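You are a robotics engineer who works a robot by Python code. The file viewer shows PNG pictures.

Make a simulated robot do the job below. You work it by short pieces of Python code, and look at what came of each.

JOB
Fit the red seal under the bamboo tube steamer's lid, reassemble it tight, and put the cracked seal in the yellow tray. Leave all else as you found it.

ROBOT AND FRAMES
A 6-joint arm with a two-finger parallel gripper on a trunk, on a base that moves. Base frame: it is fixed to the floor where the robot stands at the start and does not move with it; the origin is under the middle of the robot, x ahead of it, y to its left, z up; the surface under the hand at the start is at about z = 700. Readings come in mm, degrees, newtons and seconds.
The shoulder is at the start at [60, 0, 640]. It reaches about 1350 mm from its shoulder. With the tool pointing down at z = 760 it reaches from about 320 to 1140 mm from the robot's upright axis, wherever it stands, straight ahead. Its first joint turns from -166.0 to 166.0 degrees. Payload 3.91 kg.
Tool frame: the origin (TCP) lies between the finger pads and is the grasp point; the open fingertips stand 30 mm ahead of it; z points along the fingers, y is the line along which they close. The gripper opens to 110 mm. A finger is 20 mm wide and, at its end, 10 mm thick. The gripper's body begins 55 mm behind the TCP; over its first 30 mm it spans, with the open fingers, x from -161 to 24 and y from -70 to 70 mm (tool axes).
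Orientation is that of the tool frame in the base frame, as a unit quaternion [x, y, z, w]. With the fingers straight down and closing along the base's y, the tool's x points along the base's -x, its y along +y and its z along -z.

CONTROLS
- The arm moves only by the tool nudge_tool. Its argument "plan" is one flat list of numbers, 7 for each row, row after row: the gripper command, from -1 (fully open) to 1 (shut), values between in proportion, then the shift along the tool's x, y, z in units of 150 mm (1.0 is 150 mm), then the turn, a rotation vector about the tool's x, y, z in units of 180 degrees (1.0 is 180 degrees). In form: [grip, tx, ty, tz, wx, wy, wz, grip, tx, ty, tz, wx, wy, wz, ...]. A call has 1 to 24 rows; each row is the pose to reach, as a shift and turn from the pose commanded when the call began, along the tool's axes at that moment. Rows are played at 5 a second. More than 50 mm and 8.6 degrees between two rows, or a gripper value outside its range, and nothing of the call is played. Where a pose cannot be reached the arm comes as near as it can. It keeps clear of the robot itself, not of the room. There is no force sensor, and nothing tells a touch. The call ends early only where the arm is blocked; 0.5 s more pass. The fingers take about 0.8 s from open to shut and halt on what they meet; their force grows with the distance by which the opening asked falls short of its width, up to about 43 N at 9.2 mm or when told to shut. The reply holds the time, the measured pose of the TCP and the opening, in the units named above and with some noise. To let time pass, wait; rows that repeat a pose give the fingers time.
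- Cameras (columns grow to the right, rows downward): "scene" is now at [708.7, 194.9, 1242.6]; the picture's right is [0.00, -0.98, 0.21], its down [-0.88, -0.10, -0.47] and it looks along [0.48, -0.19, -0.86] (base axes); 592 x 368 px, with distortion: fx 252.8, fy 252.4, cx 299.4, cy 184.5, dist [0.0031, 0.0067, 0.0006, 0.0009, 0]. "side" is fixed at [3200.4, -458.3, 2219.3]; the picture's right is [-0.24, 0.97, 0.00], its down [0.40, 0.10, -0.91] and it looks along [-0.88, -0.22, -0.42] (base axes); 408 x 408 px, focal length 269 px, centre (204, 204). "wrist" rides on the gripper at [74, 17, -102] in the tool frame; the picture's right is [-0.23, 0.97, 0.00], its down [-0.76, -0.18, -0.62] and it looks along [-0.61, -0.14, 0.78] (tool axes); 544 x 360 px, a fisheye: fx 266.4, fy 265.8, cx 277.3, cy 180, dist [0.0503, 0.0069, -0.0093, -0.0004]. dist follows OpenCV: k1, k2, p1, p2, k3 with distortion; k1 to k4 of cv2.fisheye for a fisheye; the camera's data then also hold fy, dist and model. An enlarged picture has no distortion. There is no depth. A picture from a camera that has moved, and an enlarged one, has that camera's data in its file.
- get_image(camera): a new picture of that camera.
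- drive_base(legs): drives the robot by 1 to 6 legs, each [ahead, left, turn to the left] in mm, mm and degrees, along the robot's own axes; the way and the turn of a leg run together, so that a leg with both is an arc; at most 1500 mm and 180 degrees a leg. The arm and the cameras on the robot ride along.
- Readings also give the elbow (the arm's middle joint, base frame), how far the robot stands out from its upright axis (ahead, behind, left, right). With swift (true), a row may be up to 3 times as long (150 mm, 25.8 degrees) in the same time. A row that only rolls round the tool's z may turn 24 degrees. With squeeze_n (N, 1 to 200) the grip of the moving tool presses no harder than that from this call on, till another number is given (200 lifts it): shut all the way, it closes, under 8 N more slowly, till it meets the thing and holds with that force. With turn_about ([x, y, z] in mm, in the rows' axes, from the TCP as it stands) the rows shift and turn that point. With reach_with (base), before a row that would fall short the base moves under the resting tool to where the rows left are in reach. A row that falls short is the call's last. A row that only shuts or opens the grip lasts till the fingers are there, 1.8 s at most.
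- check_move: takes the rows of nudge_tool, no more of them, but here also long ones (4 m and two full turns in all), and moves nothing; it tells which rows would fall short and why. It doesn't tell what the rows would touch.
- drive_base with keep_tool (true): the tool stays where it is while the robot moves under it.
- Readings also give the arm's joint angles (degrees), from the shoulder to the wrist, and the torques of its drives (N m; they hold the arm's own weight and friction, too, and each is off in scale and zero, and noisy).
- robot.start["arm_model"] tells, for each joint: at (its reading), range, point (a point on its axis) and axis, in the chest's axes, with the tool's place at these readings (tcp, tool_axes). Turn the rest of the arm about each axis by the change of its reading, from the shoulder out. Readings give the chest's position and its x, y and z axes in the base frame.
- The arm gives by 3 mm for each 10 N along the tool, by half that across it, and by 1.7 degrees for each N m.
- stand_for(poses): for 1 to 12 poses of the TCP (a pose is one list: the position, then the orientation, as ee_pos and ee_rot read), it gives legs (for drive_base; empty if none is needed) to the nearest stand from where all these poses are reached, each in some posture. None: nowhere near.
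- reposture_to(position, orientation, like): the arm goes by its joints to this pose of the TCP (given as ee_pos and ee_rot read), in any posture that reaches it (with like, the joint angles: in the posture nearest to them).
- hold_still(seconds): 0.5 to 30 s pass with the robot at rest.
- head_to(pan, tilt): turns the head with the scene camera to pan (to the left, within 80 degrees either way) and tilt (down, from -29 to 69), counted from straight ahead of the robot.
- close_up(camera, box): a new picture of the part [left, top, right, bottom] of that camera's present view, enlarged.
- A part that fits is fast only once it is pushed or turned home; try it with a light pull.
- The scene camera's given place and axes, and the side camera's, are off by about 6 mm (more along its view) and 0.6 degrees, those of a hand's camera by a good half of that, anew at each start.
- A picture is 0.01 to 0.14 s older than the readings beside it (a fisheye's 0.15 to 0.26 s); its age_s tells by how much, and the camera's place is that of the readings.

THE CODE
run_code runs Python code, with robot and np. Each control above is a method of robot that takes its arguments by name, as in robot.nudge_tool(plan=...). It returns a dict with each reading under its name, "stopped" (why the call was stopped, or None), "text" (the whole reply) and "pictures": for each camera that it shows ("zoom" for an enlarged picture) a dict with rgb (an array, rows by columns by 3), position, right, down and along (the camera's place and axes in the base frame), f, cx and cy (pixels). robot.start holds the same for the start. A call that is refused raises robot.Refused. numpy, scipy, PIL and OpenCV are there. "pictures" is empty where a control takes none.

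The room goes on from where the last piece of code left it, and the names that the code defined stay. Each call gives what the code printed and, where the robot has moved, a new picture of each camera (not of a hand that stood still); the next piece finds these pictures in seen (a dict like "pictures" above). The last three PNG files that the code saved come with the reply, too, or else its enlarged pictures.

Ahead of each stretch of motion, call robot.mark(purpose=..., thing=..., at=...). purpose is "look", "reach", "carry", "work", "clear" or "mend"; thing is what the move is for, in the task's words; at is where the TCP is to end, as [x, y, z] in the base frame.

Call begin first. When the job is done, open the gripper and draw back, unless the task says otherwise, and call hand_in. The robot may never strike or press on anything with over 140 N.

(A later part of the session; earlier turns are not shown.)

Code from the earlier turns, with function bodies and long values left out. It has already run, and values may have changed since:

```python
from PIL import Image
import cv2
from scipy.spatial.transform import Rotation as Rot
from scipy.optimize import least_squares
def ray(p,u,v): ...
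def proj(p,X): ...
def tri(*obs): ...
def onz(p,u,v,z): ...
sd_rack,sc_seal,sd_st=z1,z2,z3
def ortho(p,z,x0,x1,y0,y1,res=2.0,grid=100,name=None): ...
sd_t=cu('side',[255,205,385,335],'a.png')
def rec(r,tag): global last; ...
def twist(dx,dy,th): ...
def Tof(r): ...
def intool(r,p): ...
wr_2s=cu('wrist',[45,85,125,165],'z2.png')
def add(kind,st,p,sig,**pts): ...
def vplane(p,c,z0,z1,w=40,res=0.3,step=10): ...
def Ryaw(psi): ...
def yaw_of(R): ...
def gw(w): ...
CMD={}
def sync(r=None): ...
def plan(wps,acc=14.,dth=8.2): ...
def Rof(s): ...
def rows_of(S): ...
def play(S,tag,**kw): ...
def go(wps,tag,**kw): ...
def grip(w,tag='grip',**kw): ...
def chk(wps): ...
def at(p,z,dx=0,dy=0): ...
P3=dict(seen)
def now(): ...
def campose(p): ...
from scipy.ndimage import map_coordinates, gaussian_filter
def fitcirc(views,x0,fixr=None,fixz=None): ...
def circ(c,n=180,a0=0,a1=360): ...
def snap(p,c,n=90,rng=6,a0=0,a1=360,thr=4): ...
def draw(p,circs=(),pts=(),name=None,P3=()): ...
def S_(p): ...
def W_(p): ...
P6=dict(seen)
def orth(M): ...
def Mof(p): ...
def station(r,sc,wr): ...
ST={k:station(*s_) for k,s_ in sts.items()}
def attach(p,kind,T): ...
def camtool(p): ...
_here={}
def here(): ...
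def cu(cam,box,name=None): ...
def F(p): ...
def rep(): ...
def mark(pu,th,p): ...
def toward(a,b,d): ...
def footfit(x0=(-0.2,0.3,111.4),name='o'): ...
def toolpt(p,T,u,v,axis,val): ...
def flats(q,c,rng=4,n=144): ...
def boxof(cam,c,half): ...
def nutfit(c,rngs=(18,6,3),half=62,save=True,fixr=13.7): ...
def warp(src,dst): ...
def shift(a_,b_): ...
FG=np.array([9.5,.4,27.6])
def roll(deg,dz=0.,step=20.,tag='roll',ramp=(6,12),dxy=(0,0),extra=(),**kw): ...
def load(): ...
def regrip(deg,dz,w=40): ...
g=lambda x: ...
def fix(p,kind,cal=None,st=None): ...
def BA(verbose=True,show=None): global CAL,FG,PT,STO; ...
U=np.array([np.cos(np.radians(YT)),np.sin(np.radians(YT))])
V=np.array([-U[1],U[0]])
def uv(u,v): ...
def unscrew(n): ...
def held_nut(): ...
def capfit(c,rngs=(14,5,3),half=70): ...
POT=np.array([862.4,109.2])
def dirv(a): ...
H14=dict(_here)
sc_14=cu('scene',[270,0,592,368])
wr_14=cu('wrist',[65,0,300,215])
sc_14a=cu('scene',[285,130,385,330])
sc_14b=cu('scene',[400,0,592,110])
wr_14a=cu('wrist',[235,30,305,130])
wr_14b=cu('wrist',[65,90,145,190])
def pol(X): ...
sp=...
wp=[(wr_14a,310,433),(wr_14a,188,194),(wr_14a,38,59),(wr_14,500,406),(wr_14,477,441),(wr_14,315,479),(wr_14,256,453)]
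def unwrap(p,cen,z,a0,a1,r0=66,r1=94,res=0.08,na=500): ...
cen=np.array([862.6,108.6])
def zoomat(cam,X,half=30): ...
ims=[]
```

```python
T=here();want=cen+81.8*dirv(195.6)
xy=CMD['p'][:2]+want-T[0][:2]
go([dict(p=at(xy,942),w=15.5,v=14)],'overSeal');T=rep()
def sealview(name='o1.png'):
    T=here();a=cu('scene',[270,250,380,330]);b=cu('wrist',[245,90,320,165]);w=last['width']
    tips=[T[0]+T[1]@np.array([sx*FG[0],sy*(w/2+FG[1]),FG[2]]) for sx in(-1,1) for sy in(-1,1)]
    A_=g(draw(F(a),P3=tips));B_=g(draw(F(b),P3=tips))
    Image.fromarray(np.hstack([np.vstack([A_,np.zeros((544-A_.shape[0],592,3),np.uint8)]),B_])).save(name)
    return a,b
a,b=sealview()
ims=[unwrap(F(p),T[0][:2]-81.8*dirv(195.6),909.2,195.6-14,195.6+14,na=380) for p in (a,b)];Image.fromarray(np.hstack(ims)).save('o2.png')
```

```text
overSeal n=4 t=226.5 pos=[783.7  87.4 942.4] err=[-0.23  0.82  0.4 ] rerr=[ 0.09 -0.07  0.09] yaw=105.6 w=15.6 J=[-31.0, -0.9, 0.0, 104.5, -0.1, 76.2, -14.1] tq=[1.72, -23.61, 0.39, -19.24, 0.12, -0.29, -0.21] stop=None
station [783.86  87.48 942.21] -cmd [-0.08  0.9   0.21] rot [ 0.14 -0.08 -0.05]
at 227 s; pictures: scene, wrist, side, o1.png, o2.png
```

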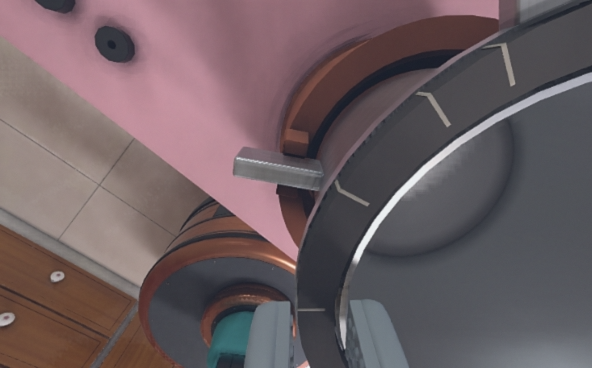

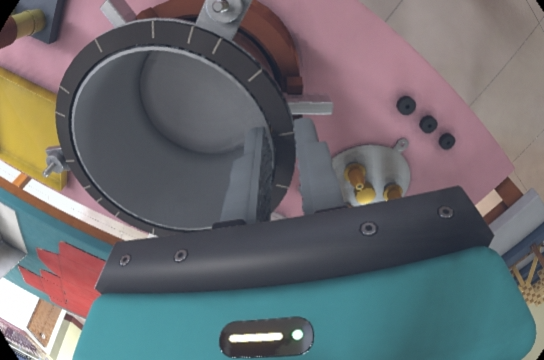

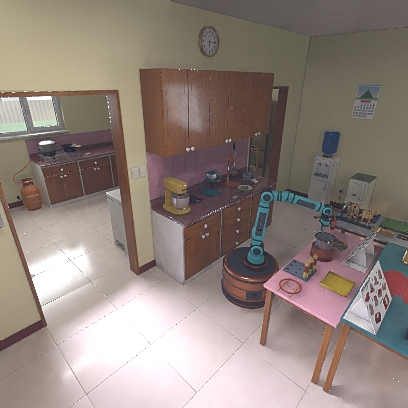

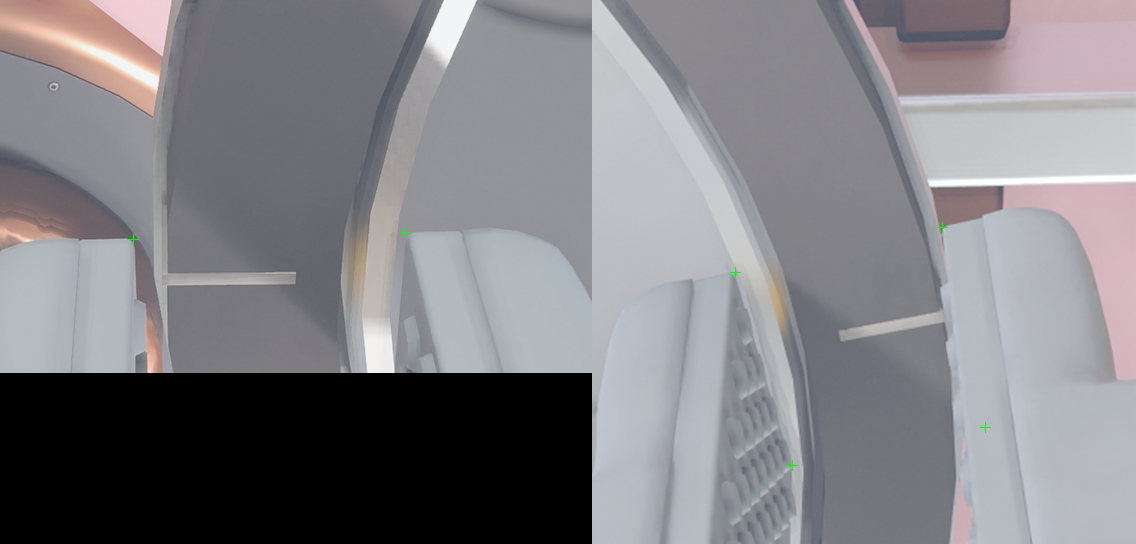

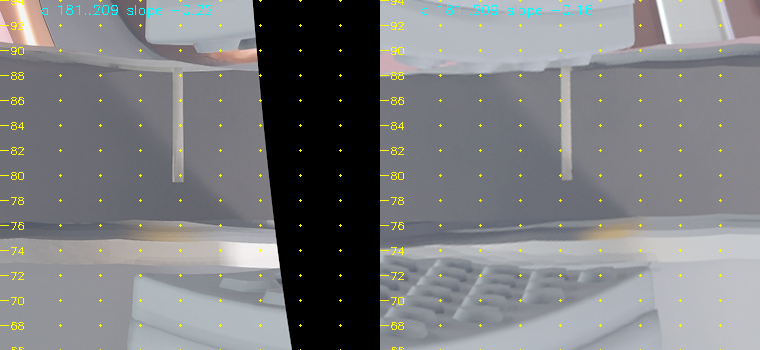

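```python
X,e=tri((F(a),296,278),(F(b),248,335));print(X,e,T[1].T@(X-T[0]))
xy=CMD['p'][:2]+0.4*dirv(195.6)
l0=load()
go([dict(p=at(xy,935.5),v=2.5)],'touchLip');T=rep();print(l0,load())
a,b=sealview()
```

```text
[785.9  88.7 908.7] [0.2 0.2] [-0.5 -2.2 33.5]
touchLip n=3 t=227.4 pos=[785.3  88.6 937.8] err=[1.75 2.13 2.3 ] rerr=[ 0.25 -0.05  0.09] yaw=105.6 w=15.6 J=[-30.9, -0.9, 0.0, 105.0, -0.1, 75.5, -14.1] tq=[1.61, -21.67, 0.44, -17.18, 0.0, 0.0, -0.18] stop=None
station [784.63  87.96 936.81] -cmd [1.09 1.49 1.31] rot [ 0.24 -0.05 -0.02]
42.849999999999994 38.85
at 227 s; pictures: scene, wrist, side, o1.png
```

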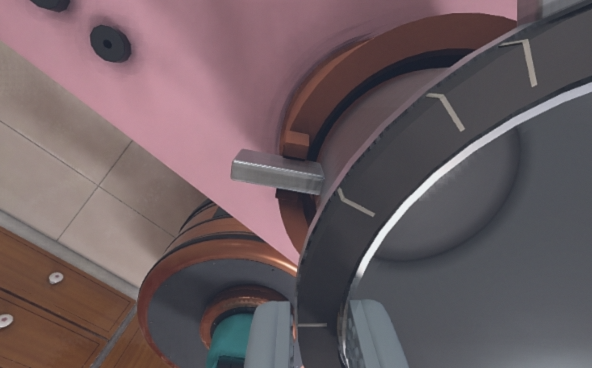

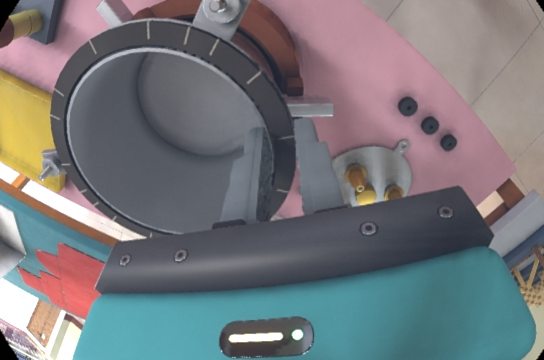

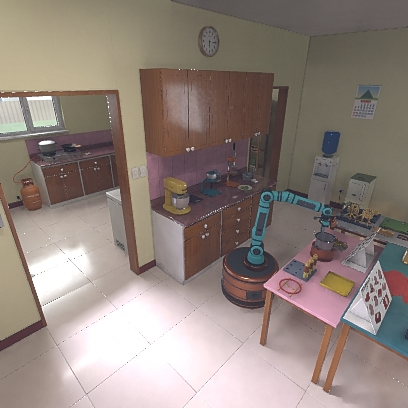

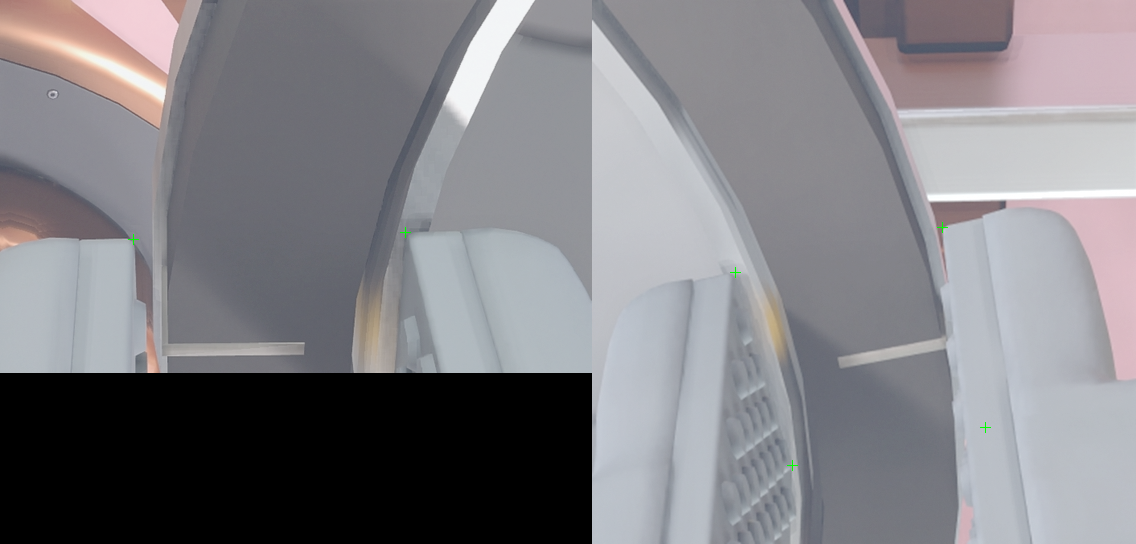

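```python
X,e=tri((F(a),304,349),(F(b),247,362));print('seal top in tool',T[1].T@(X-T[0]),e)
mark('work','cracked seal',CMD['p']+[0,0,14])
grip(0,'pinch');T=rep();print(load())
a,b=sealview('o2.png')
if 9<last['width']<13:
    go([dict(p=CMD['p']+[0,0,14],v=3.5)],'liftSeal');T=rep();print(load())
    a,b=sealview()
sd_=cu('side',[308,222,348,252],'o3.png')
```

```text
seal top in tool [-0.2 -2.3 28.4] [0.1 0.1]
pinch n=1 t=228.0 pos=[783.9  89.2 937.3] err=[0.35 2.73 1.8 ] rerr=[ 0.27 -0.21  0.25] yaw=105.6 w=9.4 J=[-31.1, -0.8, 0.0, 104.9, -0.3, 75.5, -14.1] tq=[1.93, -22.2, 0.61, -16.78, 0.33, 0.08, -0.08] stop=None
station [783.8   88.36 936.59] -cmd [0.25 1.89 1.09] rot [ 0.26 -0.18  0.18]
38.980000000000004
liftSeal n=4 t=229.2 pos=[783.8  87.4 949.9] err=[0.25 0.93 0.4 ] rerr=[ 0.09 -0.07 -0.07] yaw=105.6 w=9.4 J=[-31.0, -1.0, 0.0, 103.9, -0.1, 76.8, -14.0] tq=[1.96, -23.02, 0.21, -19.93, 0.05, -0.21, -0.31] stop=None
station [783.76  86.76 949.41] -cmd [ 0.22  0.29 -0.09] rot [ 0.16 -0.08 -0.06]
42.95
at 229 s; pictures: scene, wrist, side, o2.png, o1.png, o3.png
```

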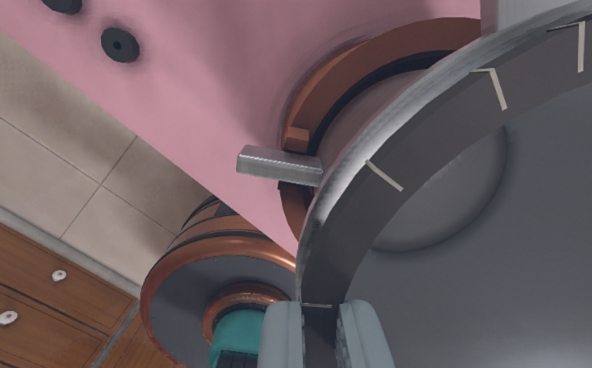

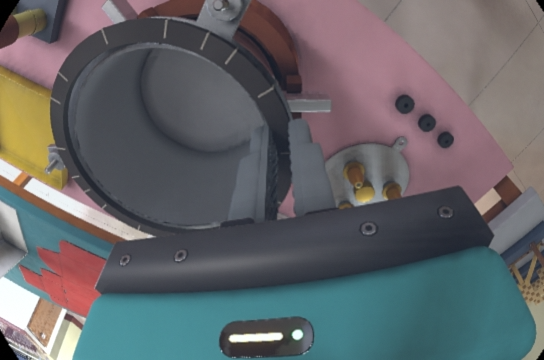

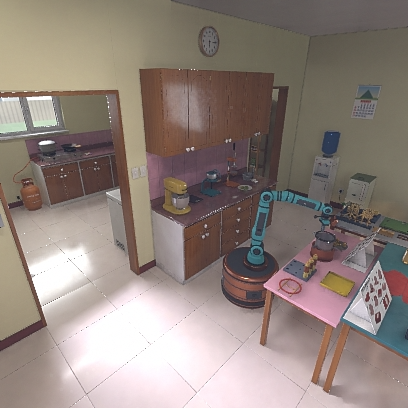

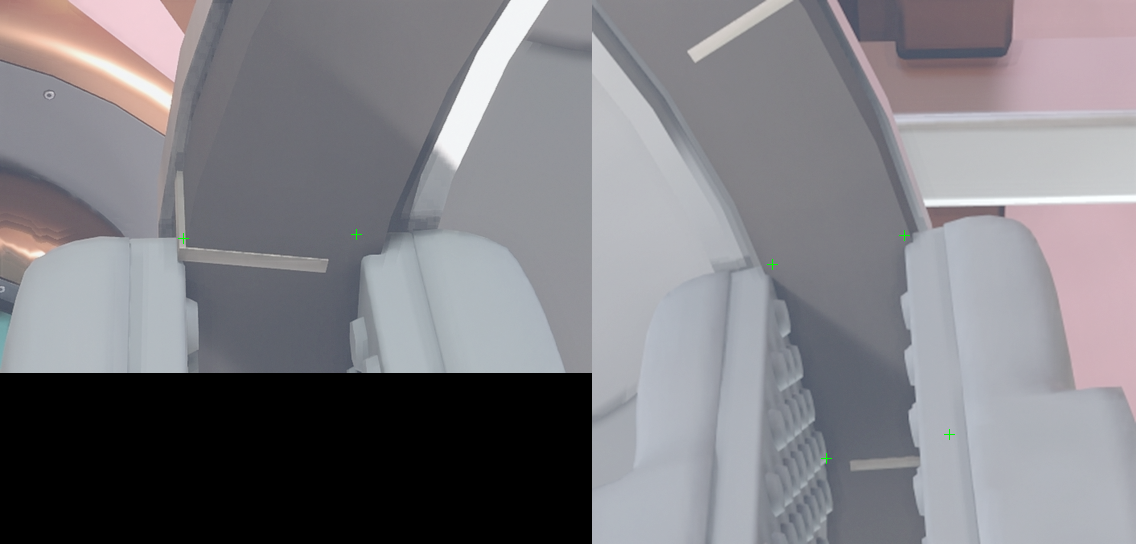

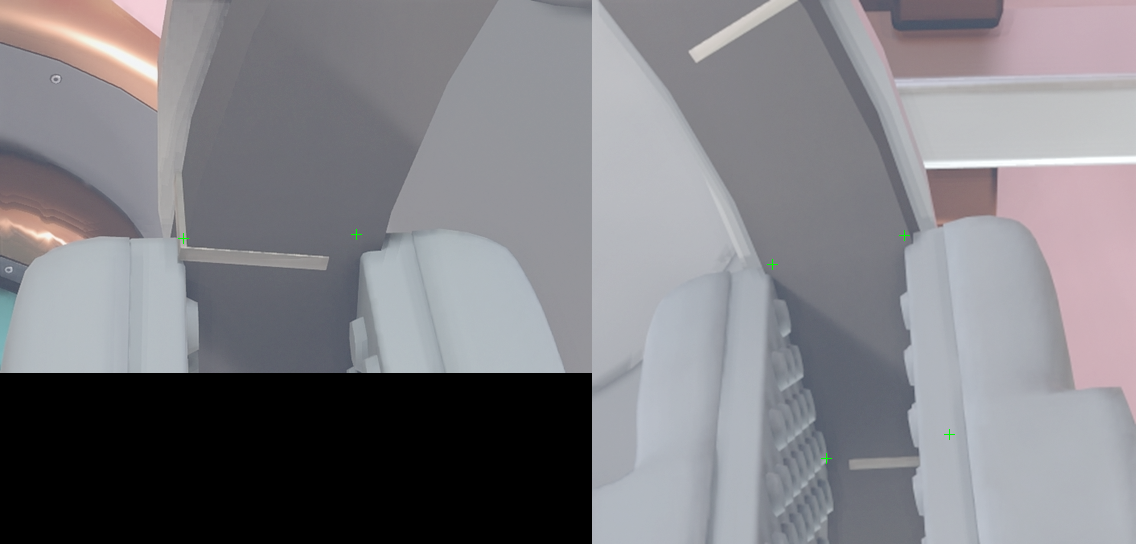

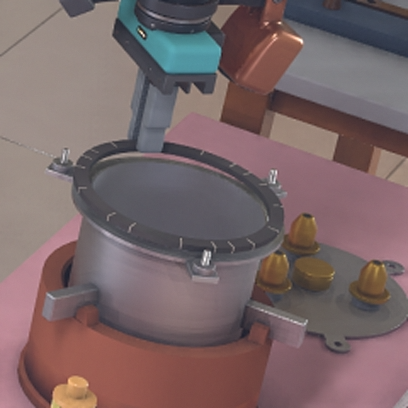

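```python
def ringpts(x,r,n=200,a0=0,a1=360):
    R=Rot.from_rotvec([x[3],x[4],0],degrees=True).as_matrix();a=np.radians(np.linspace(a0,a1,n))
    return x[:3]+np.stack([r*np.cos(a),r*np.sin(a),0*a],1)@R.T
def snap3(p,P,rng,thr=4):
    uv_=proj(p,P);tg=np.gradient(uv_,axis=0);nr=np.stack([tg[:,1],-tg[:,0]],1);nr/=np.linalg.norm(nr,axis=1)[:,None]
    im=gaussian_filter(p['rgb'].astype(float),(0.7,0.7,0));s=np.arange(-rng,rng+.01,.25);out=[];H,W=im.shape[:2]
    ok=((P-p['position'])@p['along'])>5
    for q,e,o in zip(uv_,nr,ok):
        L=q+s[:,None]*e
        if not o or L.min()<1 or L[:,0].max()>W-2 or L[:,1].max()>H-2: continue
        pr=np.stack([map_coordinates(im[...,k],[L[:,1],L[:,0]],order=1) for k in range(3)],1)
        g_=gaussian_filter(np.linalg.norm(np.gradient(pr,axis=0),axis=1)*4,1.5);i=g_.argmax()
        if g_[i]>thr and 0<i<len(s)-1: out.append(L[i])
    return out
def ringfit(pics,x0,radii=(87.9,),rngs=(8,4,2),fixtilt=False):
    x=np.array(x0,float)
    for rng in rngs:
        O=[];D=[];Rr=[]
        for p in pics:
            for r in radii:
                for u,v in snap3(p,ringpts(x,r),rng):
                    o,d=ray(p,u,v);O.append(o);D.append(d);Rr.append(r)
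        O,D,Rr=map(np.array,(O,D,Rr))
        def res(x):
            n=Rot.from_rotvec([x[3],x[4],0],degrees=True).as_matrix()[:,2]
            P=O+D*(((x[:3]-O)@n)/(D@n))[:,None]
            return np.concatenate([np.linalg.norm(P-x[:3],axis=1)-Rr,x[3:]*(50 if fixtilt else 0)])
        o=least_squares(res,x,loss='cauchy',f_scale=.25);x=o.x
    return x,float(np.median(np.abs(o.fun))),len(O)
def drawP(p,Ps,name=None):
    im=p['rgb'].copy()
    for P in Ps:
        ok=((P-p['position'])@p['along'])>5
        for u,v in proj(p,P[ok]):
            if abs(u)<5000 and abs(v)<5000: cv2.circle(im,(int(round(u)),int(round(v))),1,(0,255,255),-1)
    if name: Image.fromarray(im).save(name)
    return im
T=here();wz=cu('wrist',[45,0,305,240]);sz=_here['scene']
x,e,n=ringfit([F(wz),F(sz)],[*(T[0][:2]-82*dirv(195.6)),T[0][2]-28,0,0],rngs=(10,5,2))
with np.printoptions(precision=2): print(x,e,n,T[1].T@(x[:3]-T[0]))
RING_OLD=T[1].T@(x[:3]-T[0])
drawP(F(wz),[ringpts(x,87.9,120),ringpts(x,75.8,120)],'o1.png')
def ortho_uv(p,z,u0,u1,v0,v1,res=0.6,grid=50):
    us=np.arange(u0,u1,res);vs=np.arange(v1,v0,-res);A,B=np.meshgrid(us,vs)
    P=np.concatenate([A.reshape(-1,1)*U+B.reshape(-1,1)*V,np.full((A.size,1),z)],1)
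    q=proj(p,P).astype(np.float32);q[((P-p['position'])@p['along'])<=0]=-1
    im=cv2.remap(p['rgb'],q[:,0].reshape(A.shape),q[:,1].reshape(A.shape),cv2.INTER_CUBIC).copy()
    for u in np.arange(np.ceil(u0/grid)*grid,u1,grid):
        c=int(round((u-u0)/res));cv2.line(im,(c,0),(c,im.shape[0]),(0,255,255),1);cv2.putText(im,str(int(u)),(c+2,12),0,.4,(0,0,0),1)
    for v in np.arange(np.ceil(v0/grid)*grid,v1,grid):
        r=int(round((v1-v)/res));cv2.line(im,(0,r),(im.shape[1],r),(0,255,255),1);cv2.putText(im,str(int(v)),(2,r-2),0,.4,(0,0,0),1)
    return im
Image.fromarray(np.hstack([ortho_uv(fix(P3['wrist'],'wrist'),728,860,1170,620,920),ortho_uv(fix(sd_t,'side'),728,860,1170,620,920)])).save('o2.png')
Image.fromarray(np.hstack([ortho_uv(fix(P6['wrist'],'wrist'),728,860,1170,620,920),ortho_uv(F(H14['wrist']),728,860,1170,620,920)])).save('o3.png')
```

```text
[861.93 105.54 918.89  -1.46   0.09] 0.2260113733225566 146 [  2.92 -80.27  30.69]
at 229 s; pictures: o1.png, o2.png, o3.png
```

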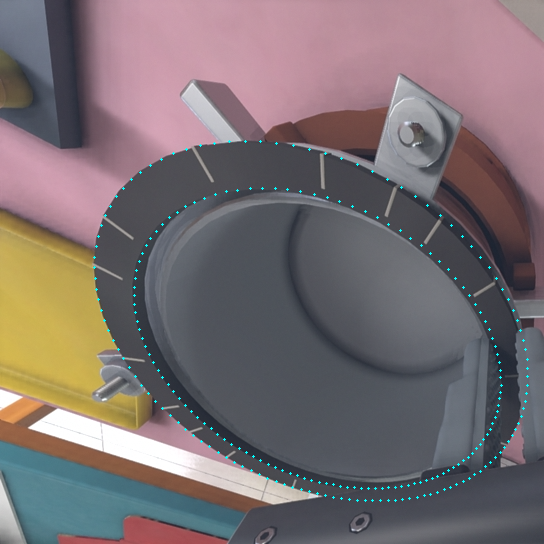

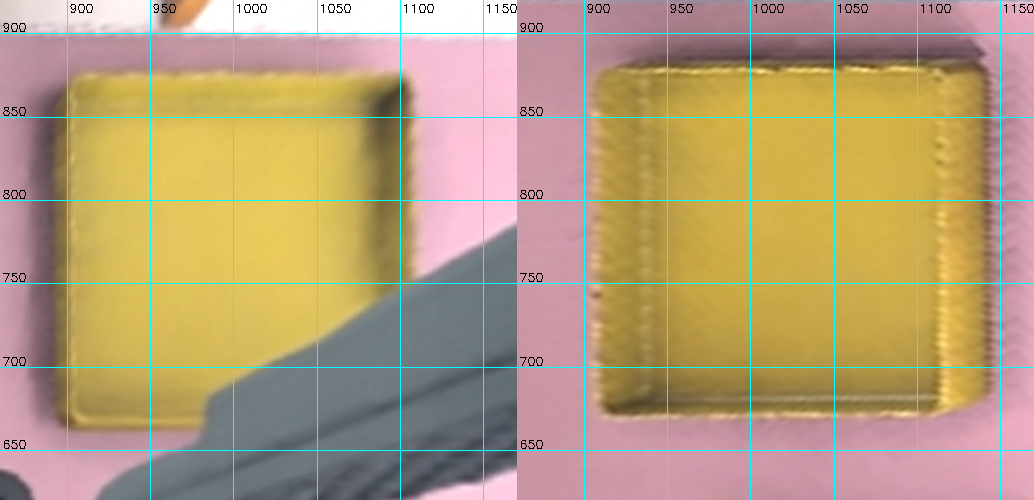

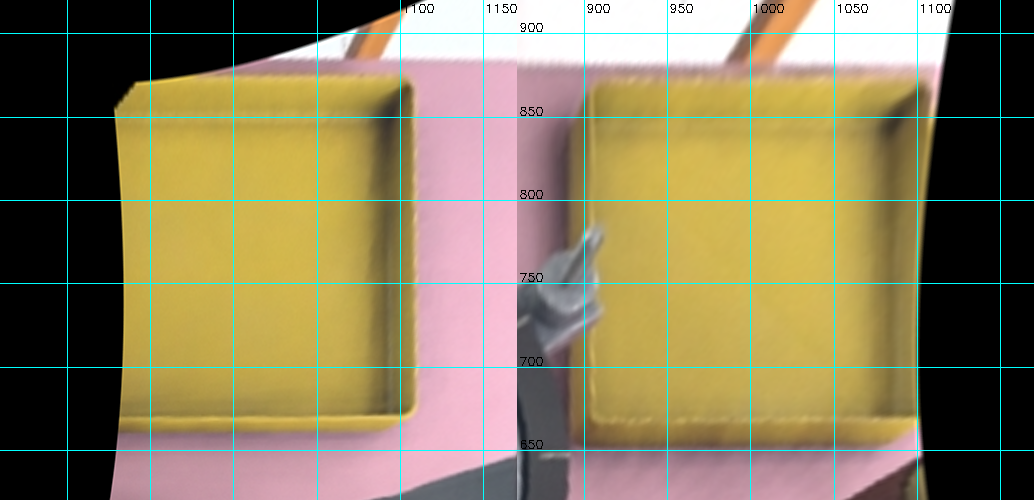

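```python
TRAY=uv(1006.5,772)
xy=TRAY-(T[1]@RING_OLD)[:2]-[0.5,1.0];p0=CMD['p'].copy();print(xy)
mark('carry','cracked seal',at(xy,739))
play(plan([dict(p=at(p0,992),r=22,v=16),dict(p=at(xy,992),r=80,v=34),dict(p=at(xy,790),v=30),dict(p=at(xy,745),v=11)],acc=8),'toTray');rep();print(load())
```

```text
[1177.2  158.7]
toTray n=24 t=234.5 pos=[1178.4  159.   766. ] err=[1.21 0.3  2.2 ] rerr=[ 0.16  0.02 -0.  ] yaw=105.6 w=9.4 J=[0.7, 19.7, 0.0, 97.2, 0.1, 62.6, -45.8] tq=[1.41, -41.33, 0.24, -18.13, 0.17, -0.26, -0.26] stop=None
toTray n=2 t=235.4 pos=[1177.9  160.2  746.9] err=[0.71 1.5  1.9 ] rerr=[ 0.16  0.02 -0.  ] yaw=105.6 w=9.4 J=[0.6, 20.5, 0.0, 98.2, 0.1, 60.8, -45.7] tq=[1.14, -41.46, 0.12, -18.01, 0.1, -0.27, -0.22] stop=None
station [1178.44  159.93  746.64] -cmd [1.25 1.22 1.64] rot [ 0.2  -0.01 -0.05]
59.47
at 235 s; pictures: scene, wrist, side
```

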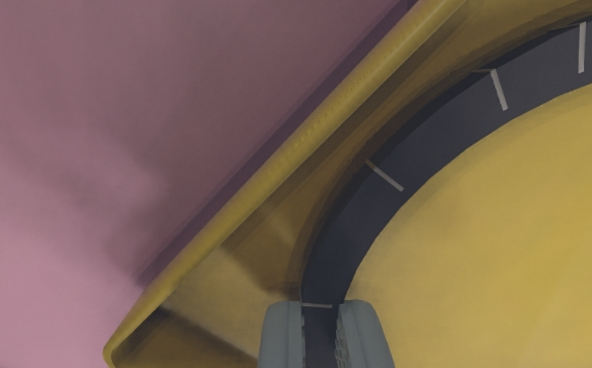

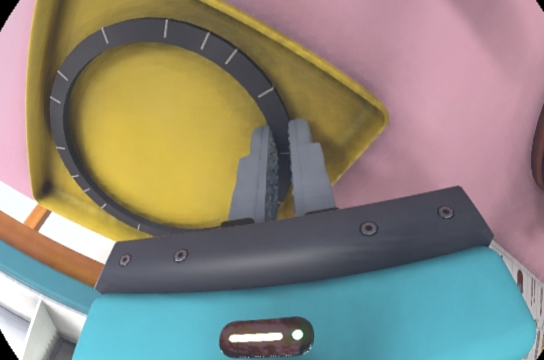

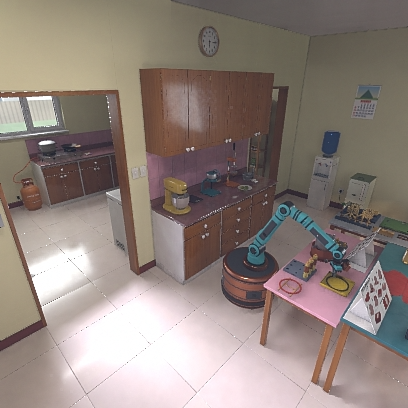

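```python
go([dict(p=at(xy,736),v=4)],'setOld');rep();print(load())
x,e,n=ringfit([fix(wr_2s,'wrist',None,STO[2])],[1392,-192,716,0,0],rngs=(14,8,4,2),fixtilt=True,radii=(87.9,))
print(x,e,n)
Image.fromarray(np.hstack([ortho_uv(fix(wr_2s,'wrist',None,STO[2]),716,1180,1440,390,650,.5),ortho_uv(fix(sc_seal,'scene0',None,STO[0]),716,1180,1440,390,650,.5)])).save('o1.png')
Image.fromarray(ortho_uv(fix(sd_rack,'side'),716,1180,1440,390,650,.5)).save('o2.png')
```

```text
setOld n=3 t=236.5 pos=[1178.7  160.2  738.3] err=[1.51 1.5  2.3 ] rerr=[ 0.36 -0.28 -0.16] yaw=105.6 w=9.4 J=[0.6, 20.8, 0.0, 98.9, -0.1, 59.6, -45.6] tq=[1.74, -40.5, 0.33, -17.69, 0.28, -0.32, -0.26] stop=None
station [1178.66  160.07  737.57] -cmd [1.47 1.37 1.57] rot [ 0.4  -0.28 -0.19]
58.19
[1389.  -194.7  715.5   -0.    -0. ] 0.00936914294295832 194
at 237 s; pictures: scene, wrist, side, o1.png, o2.png
```

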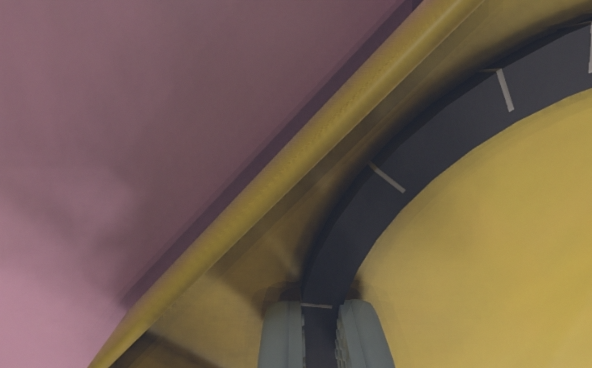

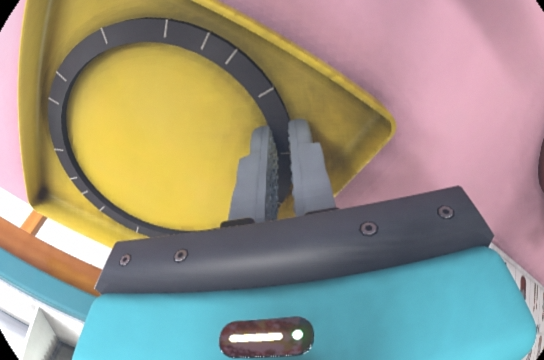

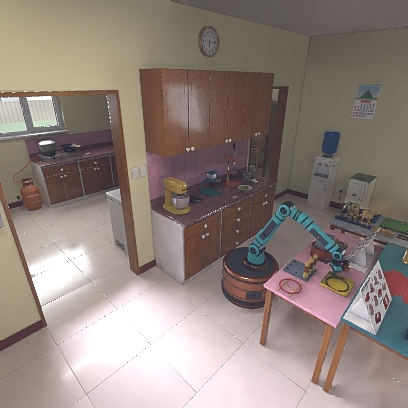

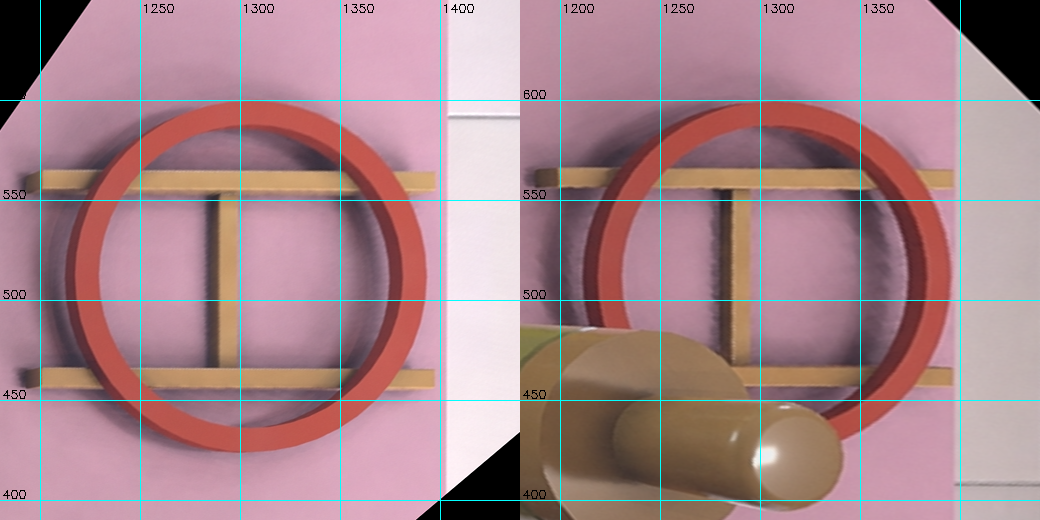

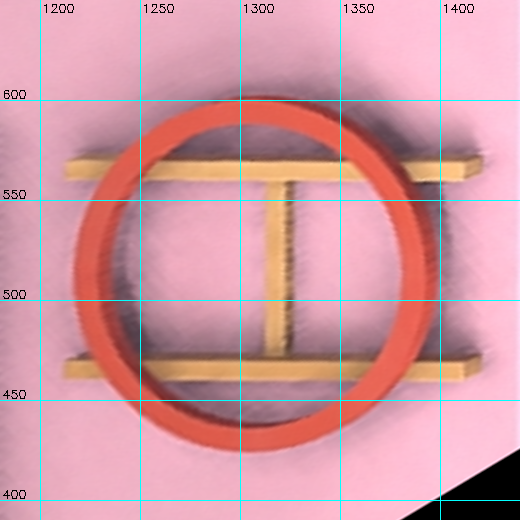

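```python
mark('clear','cracked seal',at(xy,790))
grip(24,'open')
RED=np.array([1389.,-194.7]);tgt=RED+81.8*U-[1.2,1.2]
mark('reach','red seal',at(tgt,741))
go([dict(p=at(xy,775),v=16),dict(p=at(xy,925),r=70),dict(p=at(tgt,925),yaw=60.6,w=26,r=90),dict(p=at(tgt,775),v=36)],'hoverRed');T=rep()
wz=cu('wrist',[265,0,505,215]);sz=_here['scene']
x,e,n=ringfit([F(wz),F(sz)],[*RED,715.5,0,0],radii=(87.9,75.8),rngs=(5,3,2),fixtilt=True)
with np.printoptions(precision=2): print(x,e,n,T[1].T@(x[:3]-T[0]))
drawP(F(wz),[ringpts(x,87.9,120),ringpts(x,75.8,120)],'o1.png');drawP(F(sz),[ringpts(x,87.9,120),ringpts(x,75.8,120)],'o2.png');
```

```text
open n=1 t=237.1 pos=[1179.9  160.2  737.9] err=[2.71 1.5  1.9 ] rerr=[ 0.36 -0.28 -0.16] yaw=105.6 w=24.4 J=[0.7, 20.8, 0.0, 98.9, -0.1, 59.6, -45.6] tq=[1.64, -41.4, 0.28, -18.06, 0.19, -0.13, -0.19] stop=None
hoverRed n=23 t=243.2 pos=[1459.9 -234.9  774.6] err=[ 0.83  1.16 -0.4 ] rerr=[ 0.41 -0.02  0.17] yaw=60.6 w=25.6 J=[39.2, 15.3, 0.0, 102.6, 0.6, 61.6, -39.6] tq=[1.98, -37.84, 0.29, -18.38, 0.15, -0.14, -0.27] stop=None
station [1459.71 -235.12  774.48] -cmd [ 0.65  0.93 -0.52] rot [ 0.49 -0.02  0.09]
[1388.5  -194.14  715.27   -0.      0.  ] 0.08861938060528729 504 [-0.43 81.92 59.54]
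at 243 s; pictures: scene, wrist, side, o1.png, o2.png
```

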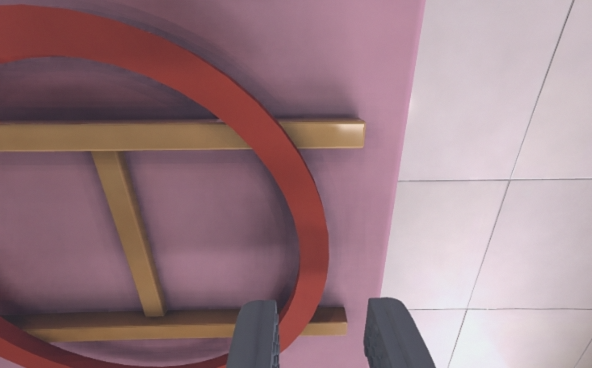

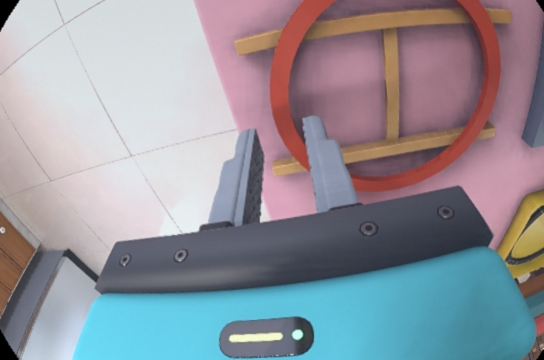

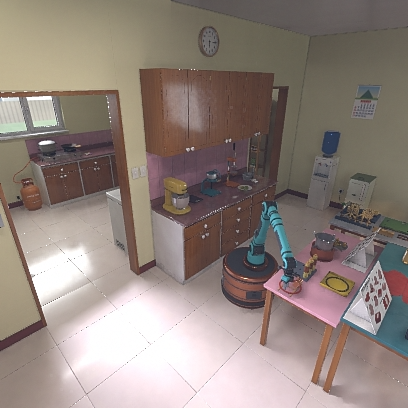

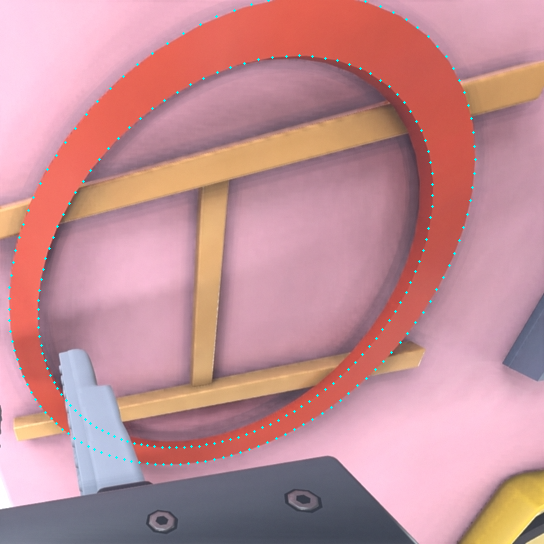

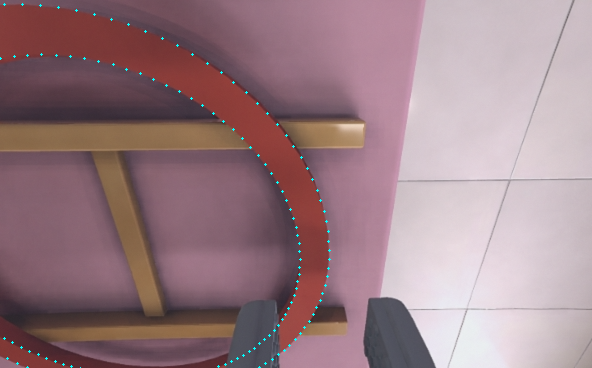

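```python
zz=cu('wrist',[440,60,505,160]);c2=np.array([x[0],x[1],x[2]-5,75.8])
for rng in (8,3):
    c2,e=fitcirc([(F(zz),snap(F(zz),c2,80,rng,100,200))],c2,fixr=75.8)
print('inner bottom edge',c2,e)
pts=snap(F(zz),[x[0],x[1],x[2]-5,75.8],80,8,100,200)
print('thickness',np.median([x[2]-least_squares(lambda z:np.linalg.norm(onz(F(zz),u,v,z[0])[:2]-x[:2])-75.8,[710.]).x[0] for u,v in pts]))
xy=CMD['p'][:2]+(x[:2]+81.9*U-T[0][:2])
go([dict(p=at(xy,741.7),w=22,v=9)],'atRed');T=rep()
a,b=sealview()
print('seal top in tool z',T[0][2]-x[2])
```

```text
inner bottom edge [1388.4 -193.9  709.3   75.8] 0.05420977168533412
thickness 5.77435157164075
atRed n=4 t=244.5 pos=[1458.2 -234.6  743. ] err=[-1.01  0.68  1.3 ] rerr=[0.51 0.03 0.17] yaw=60.6 w=22.7 J=[39.2, 16.7, 0.0, 104.5, 0.6, 58.5, -39.6] tq=[1.72, -37.59, 0.55, -17.43, 0.21, -0.27, -0.22] stop=None
station [1458.8  -234.54  741.91] -cmd [-0.4   0.74  0.21] rot [ 0.52 -0.    0.05]
seal top in tool z 26.6388073589917
at 244 s; pictures: scene, wrist, side, o1.png
```

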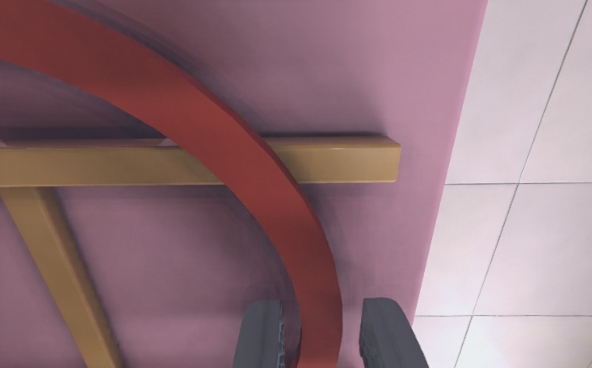

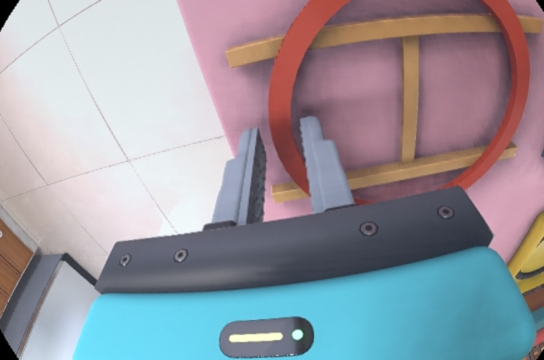

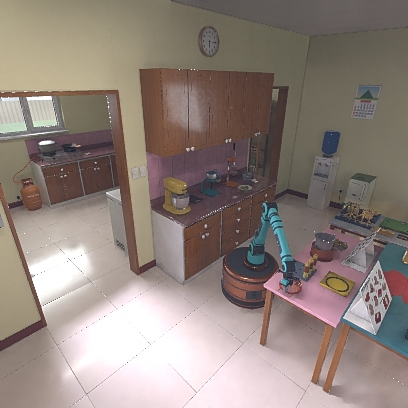

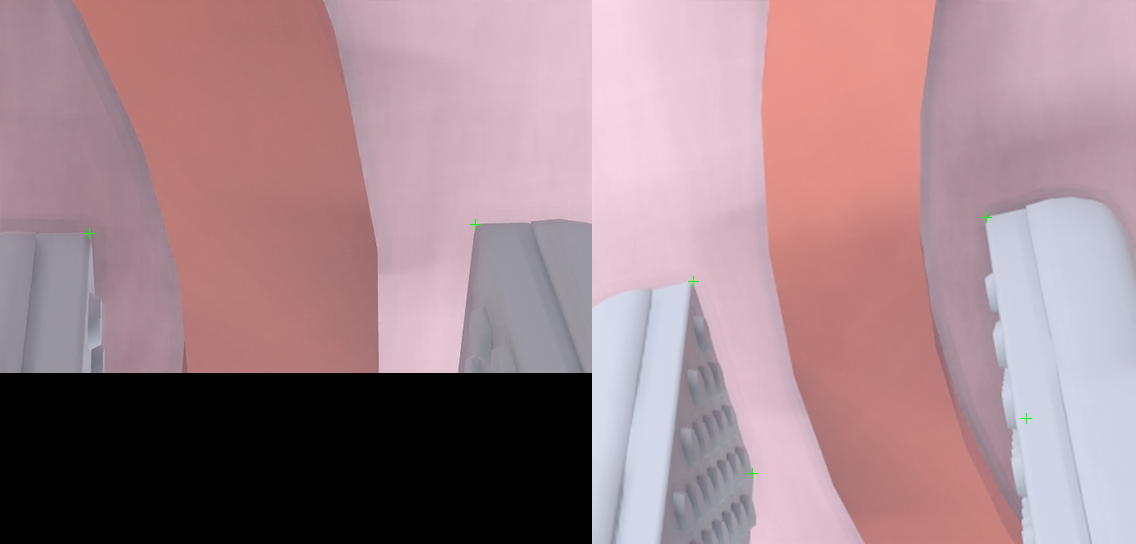

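```python
mark('carry','red seal',at(POT+82*U,936))
grip(0,'pinchRed')
go([dict(p=CMD['p']+[0,0,28],v=7)],'liftRed');T=rep()
def heldring(x0t=(0,82,27),rngs=(8,4,2),save=True):
    T=here();wz=cu('wrist',[265,0,544,215]);sz=_here['scene'];c=T[0]+T[1]@np.array(x0t)
    x,e,n=ringfit([F(wz),F(sz)],[*c,0,0],radii=(87.9,75.8),rngs=rngs)
    with np.printoptions(precision=2): print('ring',x,e,n,'in tool',T[1].T@(x[:3]-T[0]))
    if save: drawP(F(wz),[ringpts(x,87.9,120),ringpts(x,75.8,120)],'o1.png');drawP(F(sz),[ringpts(x,87.9,120),ringpts(x,75.8,120)],'o2.png')
    return x,T[1].T@(x[:3]-T[0])
x,RT=heldring()
```

```text
pinchRed n=1 t=245.2 pos=[1460.1 -233.9  740.9] err=[ 0.89  1.38 -0.8 ] rerr=[ 0.21 -0.14  0.07] yaw=60.6 w=11.3 J=[39.0, 16.7, 0.0, 104.6, 0.3, 58.2, -39.3] tq=[0.4, -36.84, 0.2, -17.45, 0.36, -0.42, -0.23] stop=None
liftRed n=5 t=246.7 pos=[1460.8 -234.4  768.8] err=[ 1.59  0.88 -0.9 ] rerr=[ 0.27 -0.24  0.07] yaw=60.6 w=11.3 J=[39.0, 15.6, 0.0, 102.9, 0.2, 61.0, -39.3] tq=[1.06, -36.55, 0.28, -18.51, 0.23, -0.12, -0.16] stop=None
station [1460.28 -234.2   768.94] -cmd [ 1.08  1.08 -0.76] rot [ 0.27 -0.23  0.05]
ring [1389.4  -193.92  743.64    0.     -0.1 ] 0.1136359337480215 346 in tool [-0.2  81.55 25.2 ]
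at 247 s; pictures: scene, wrist, side, o1.png, o2.png
```

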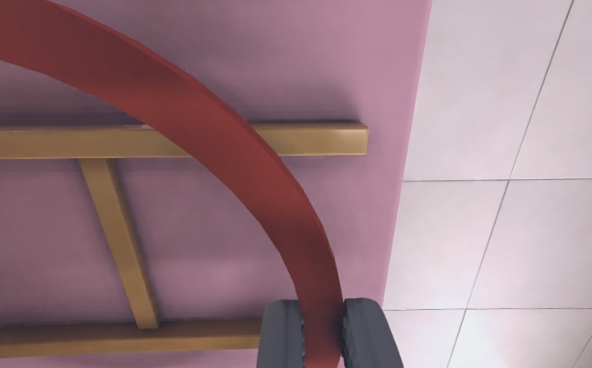

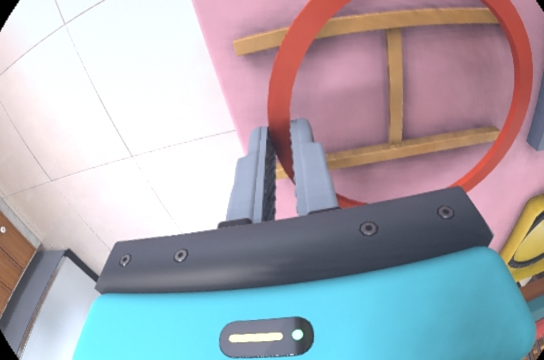

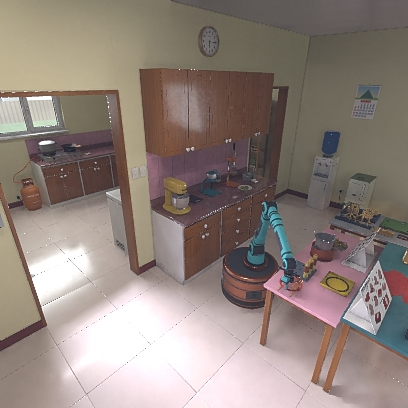

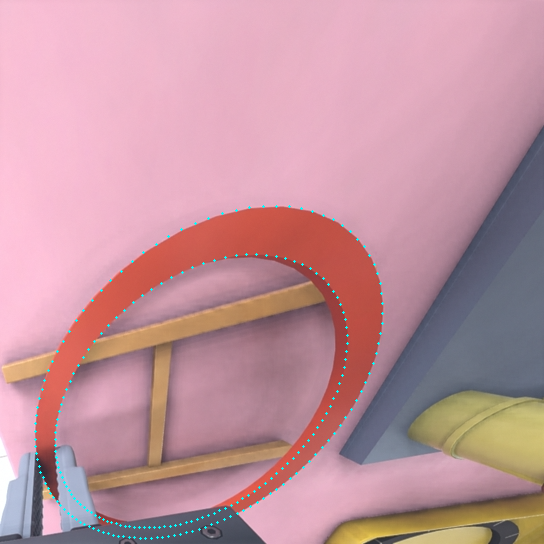

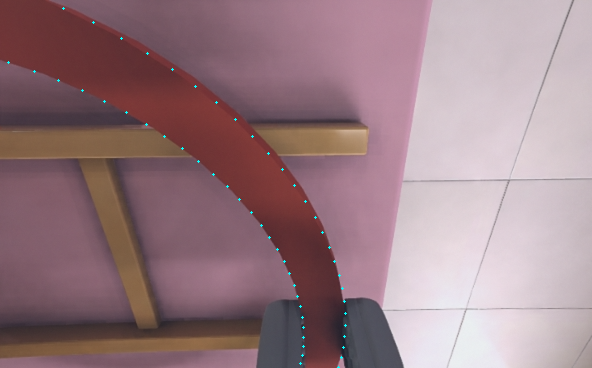

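```python
cen=np.array([862.6,108.6])
xy=cen-(Ryaw(60.6)@RT)[:2]-[0.5,0.8];p0=CMD['p'].copy()
play(plan([dict(p=at(p0,988),r=65,v=34),dict(p=at(xy,988),r=22,v=42),dict(p=at(xy,958),v=14)],acc=11),'hoverPot');T=rep()
x,RT=heldring(RT,rngs=(4,2))
```

```text
hoverPot n=24 t=252.8 pos=[935.1  68.6 960.5] err=[2.05 1.01 2.5 ] rerr=[ 0.17 -0.3   0.07] yaw=60.6 w=11.3 J=[-15.9, -1.5, 0.0, 103.3, -0.2, 77.8, 15.8] tq=[1.2, -22.89, 0.3, -19.02, -0.01, -0.31, -0.16] stop=None
station [934.62  68.19 959.48] -cmd [1.56 0.6  1.48] rot [ 0.21 -0.28  0.07]
ring [863.63 108.4  933.95  -0.09  -0.19] 0.0885681680797461 335 in tool [-0.13 81.65 25.33]
at 253 s; pictures: scene, wrist, side, o1.png, o2.png
```

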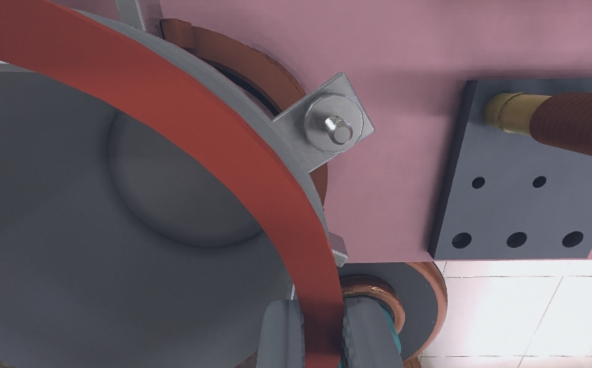

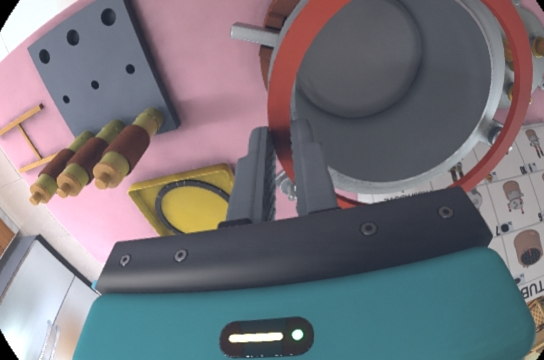

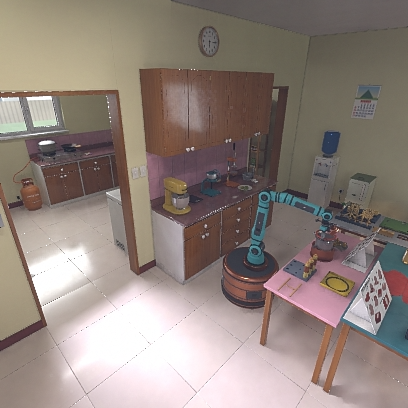

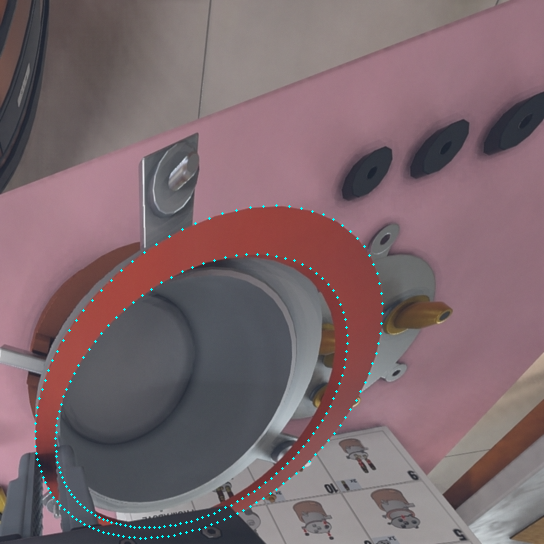

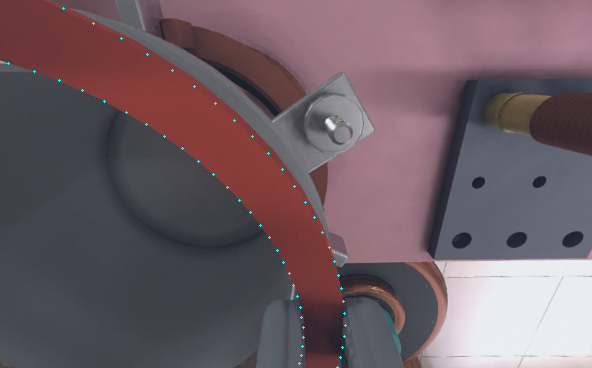

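```python
a=cu('scene',[295,85,385,165]);b=cu('wrist',[262,165,312,215]);wz=cu('wrist',[330,0,520,200]);wz2=cu('wrist',[440,100,520,180])
Image.fromarray(np.hstack([np.vstack([a['rgb'],np.zeros((544-a['rgb'].shape[0],592,3),np.uint8)]),b['rgb']])).save('o1.png')
c2=np.array([*cen,907.6,71.9])
for rng in (6,3,2):
    c2,e=fitcirc([(F(wz),snap(F(wz),c2,120,rng,45,215))],c2,fixr=71.9,fixz=907.5)
print('lip',c2,e)
draw(F(wz),[c2],name='o2.png');
```

```text
lip [863.4 108.  907.5  71.9] 0.07660169155631931
at 253 s; pictures: o1.png, o2.png
```

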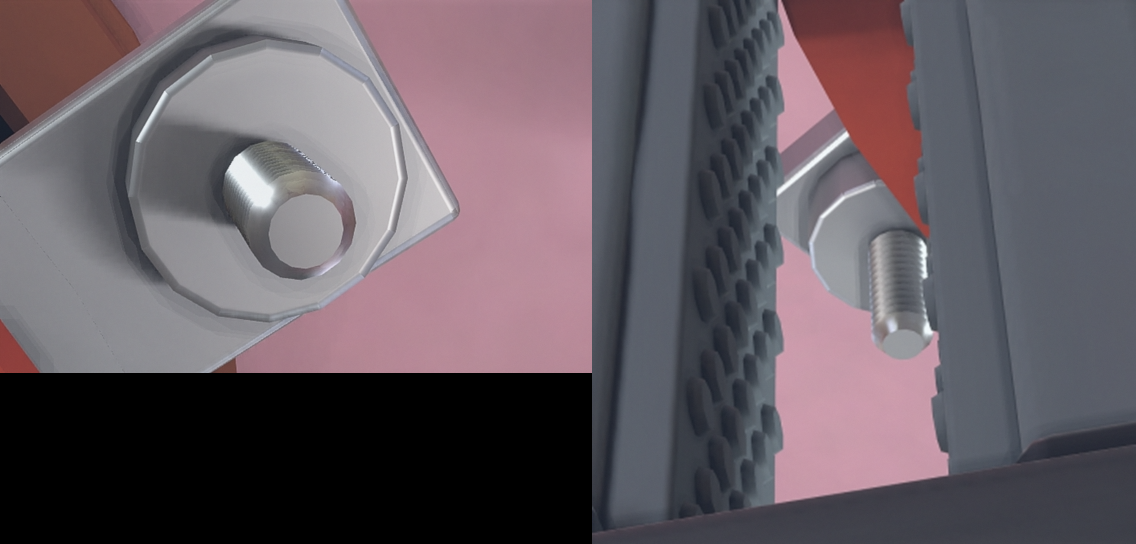

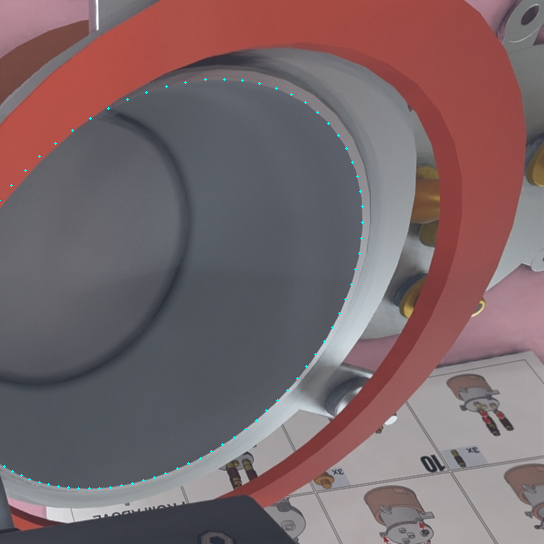

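```python
X,e=tri((F(a),307,231),(F(b),903-592,344))
with np.printoptions(precision=2): print('stud3',X,e,'centre from it',X[:2]-104*dirv(3.4),'lip',c2,'ring',x)
d=0.5*(c2[:2]+X[:2]-104*dirv(3.4))-x[:2];print(d)
assert np.linalg.norm(d)<1.5
xy=CMD['p'][:2]+d;l0=load()
go([dict(p=at(xy,944),v=7),dict(p=at(xy,935.7),v=3)],'seatRed');T=rep();print(l0,load())
x,RT=heldring(RT,rngs=(4,2))
```

```text
stud3 [966.64 114.69 923.29] [0.28 0.28] centre from it [862.83 108.53] lip [863.39 107.97 907.5   71.9 ] ring [863.63 108.4  933.95  -0.09  -0.19]
[-0.5 -0.1]
seatRed n=5 t=254.1 pos=[933.5  69.5 937.4] err=[0.96 2.06 1.7 ] rerr=[ 0.17 -0.3   0.07] yaw=60.6 w=11.3 J=[-16.1, -1.2, 0.0, 105.3, -0.2, 75.5, 16.0] tq=[1.11, -22.53, 0.44, -18.97, 0.24, -0.16, -0.24] stop=None
station [933.19  68.92 936.98] -cmd [0.66 1.47 1.28] rot [ 0.2  -0.29  0.06]
41.91 41.5
ring [862.2  109.08 911.37  -0.07  -0.19] 0.1039364356036856 353 in tool [-0.1  81.64 25.4 ]
at 254 s; pictures: scene, wrist, side, o1.png, o2.png
```

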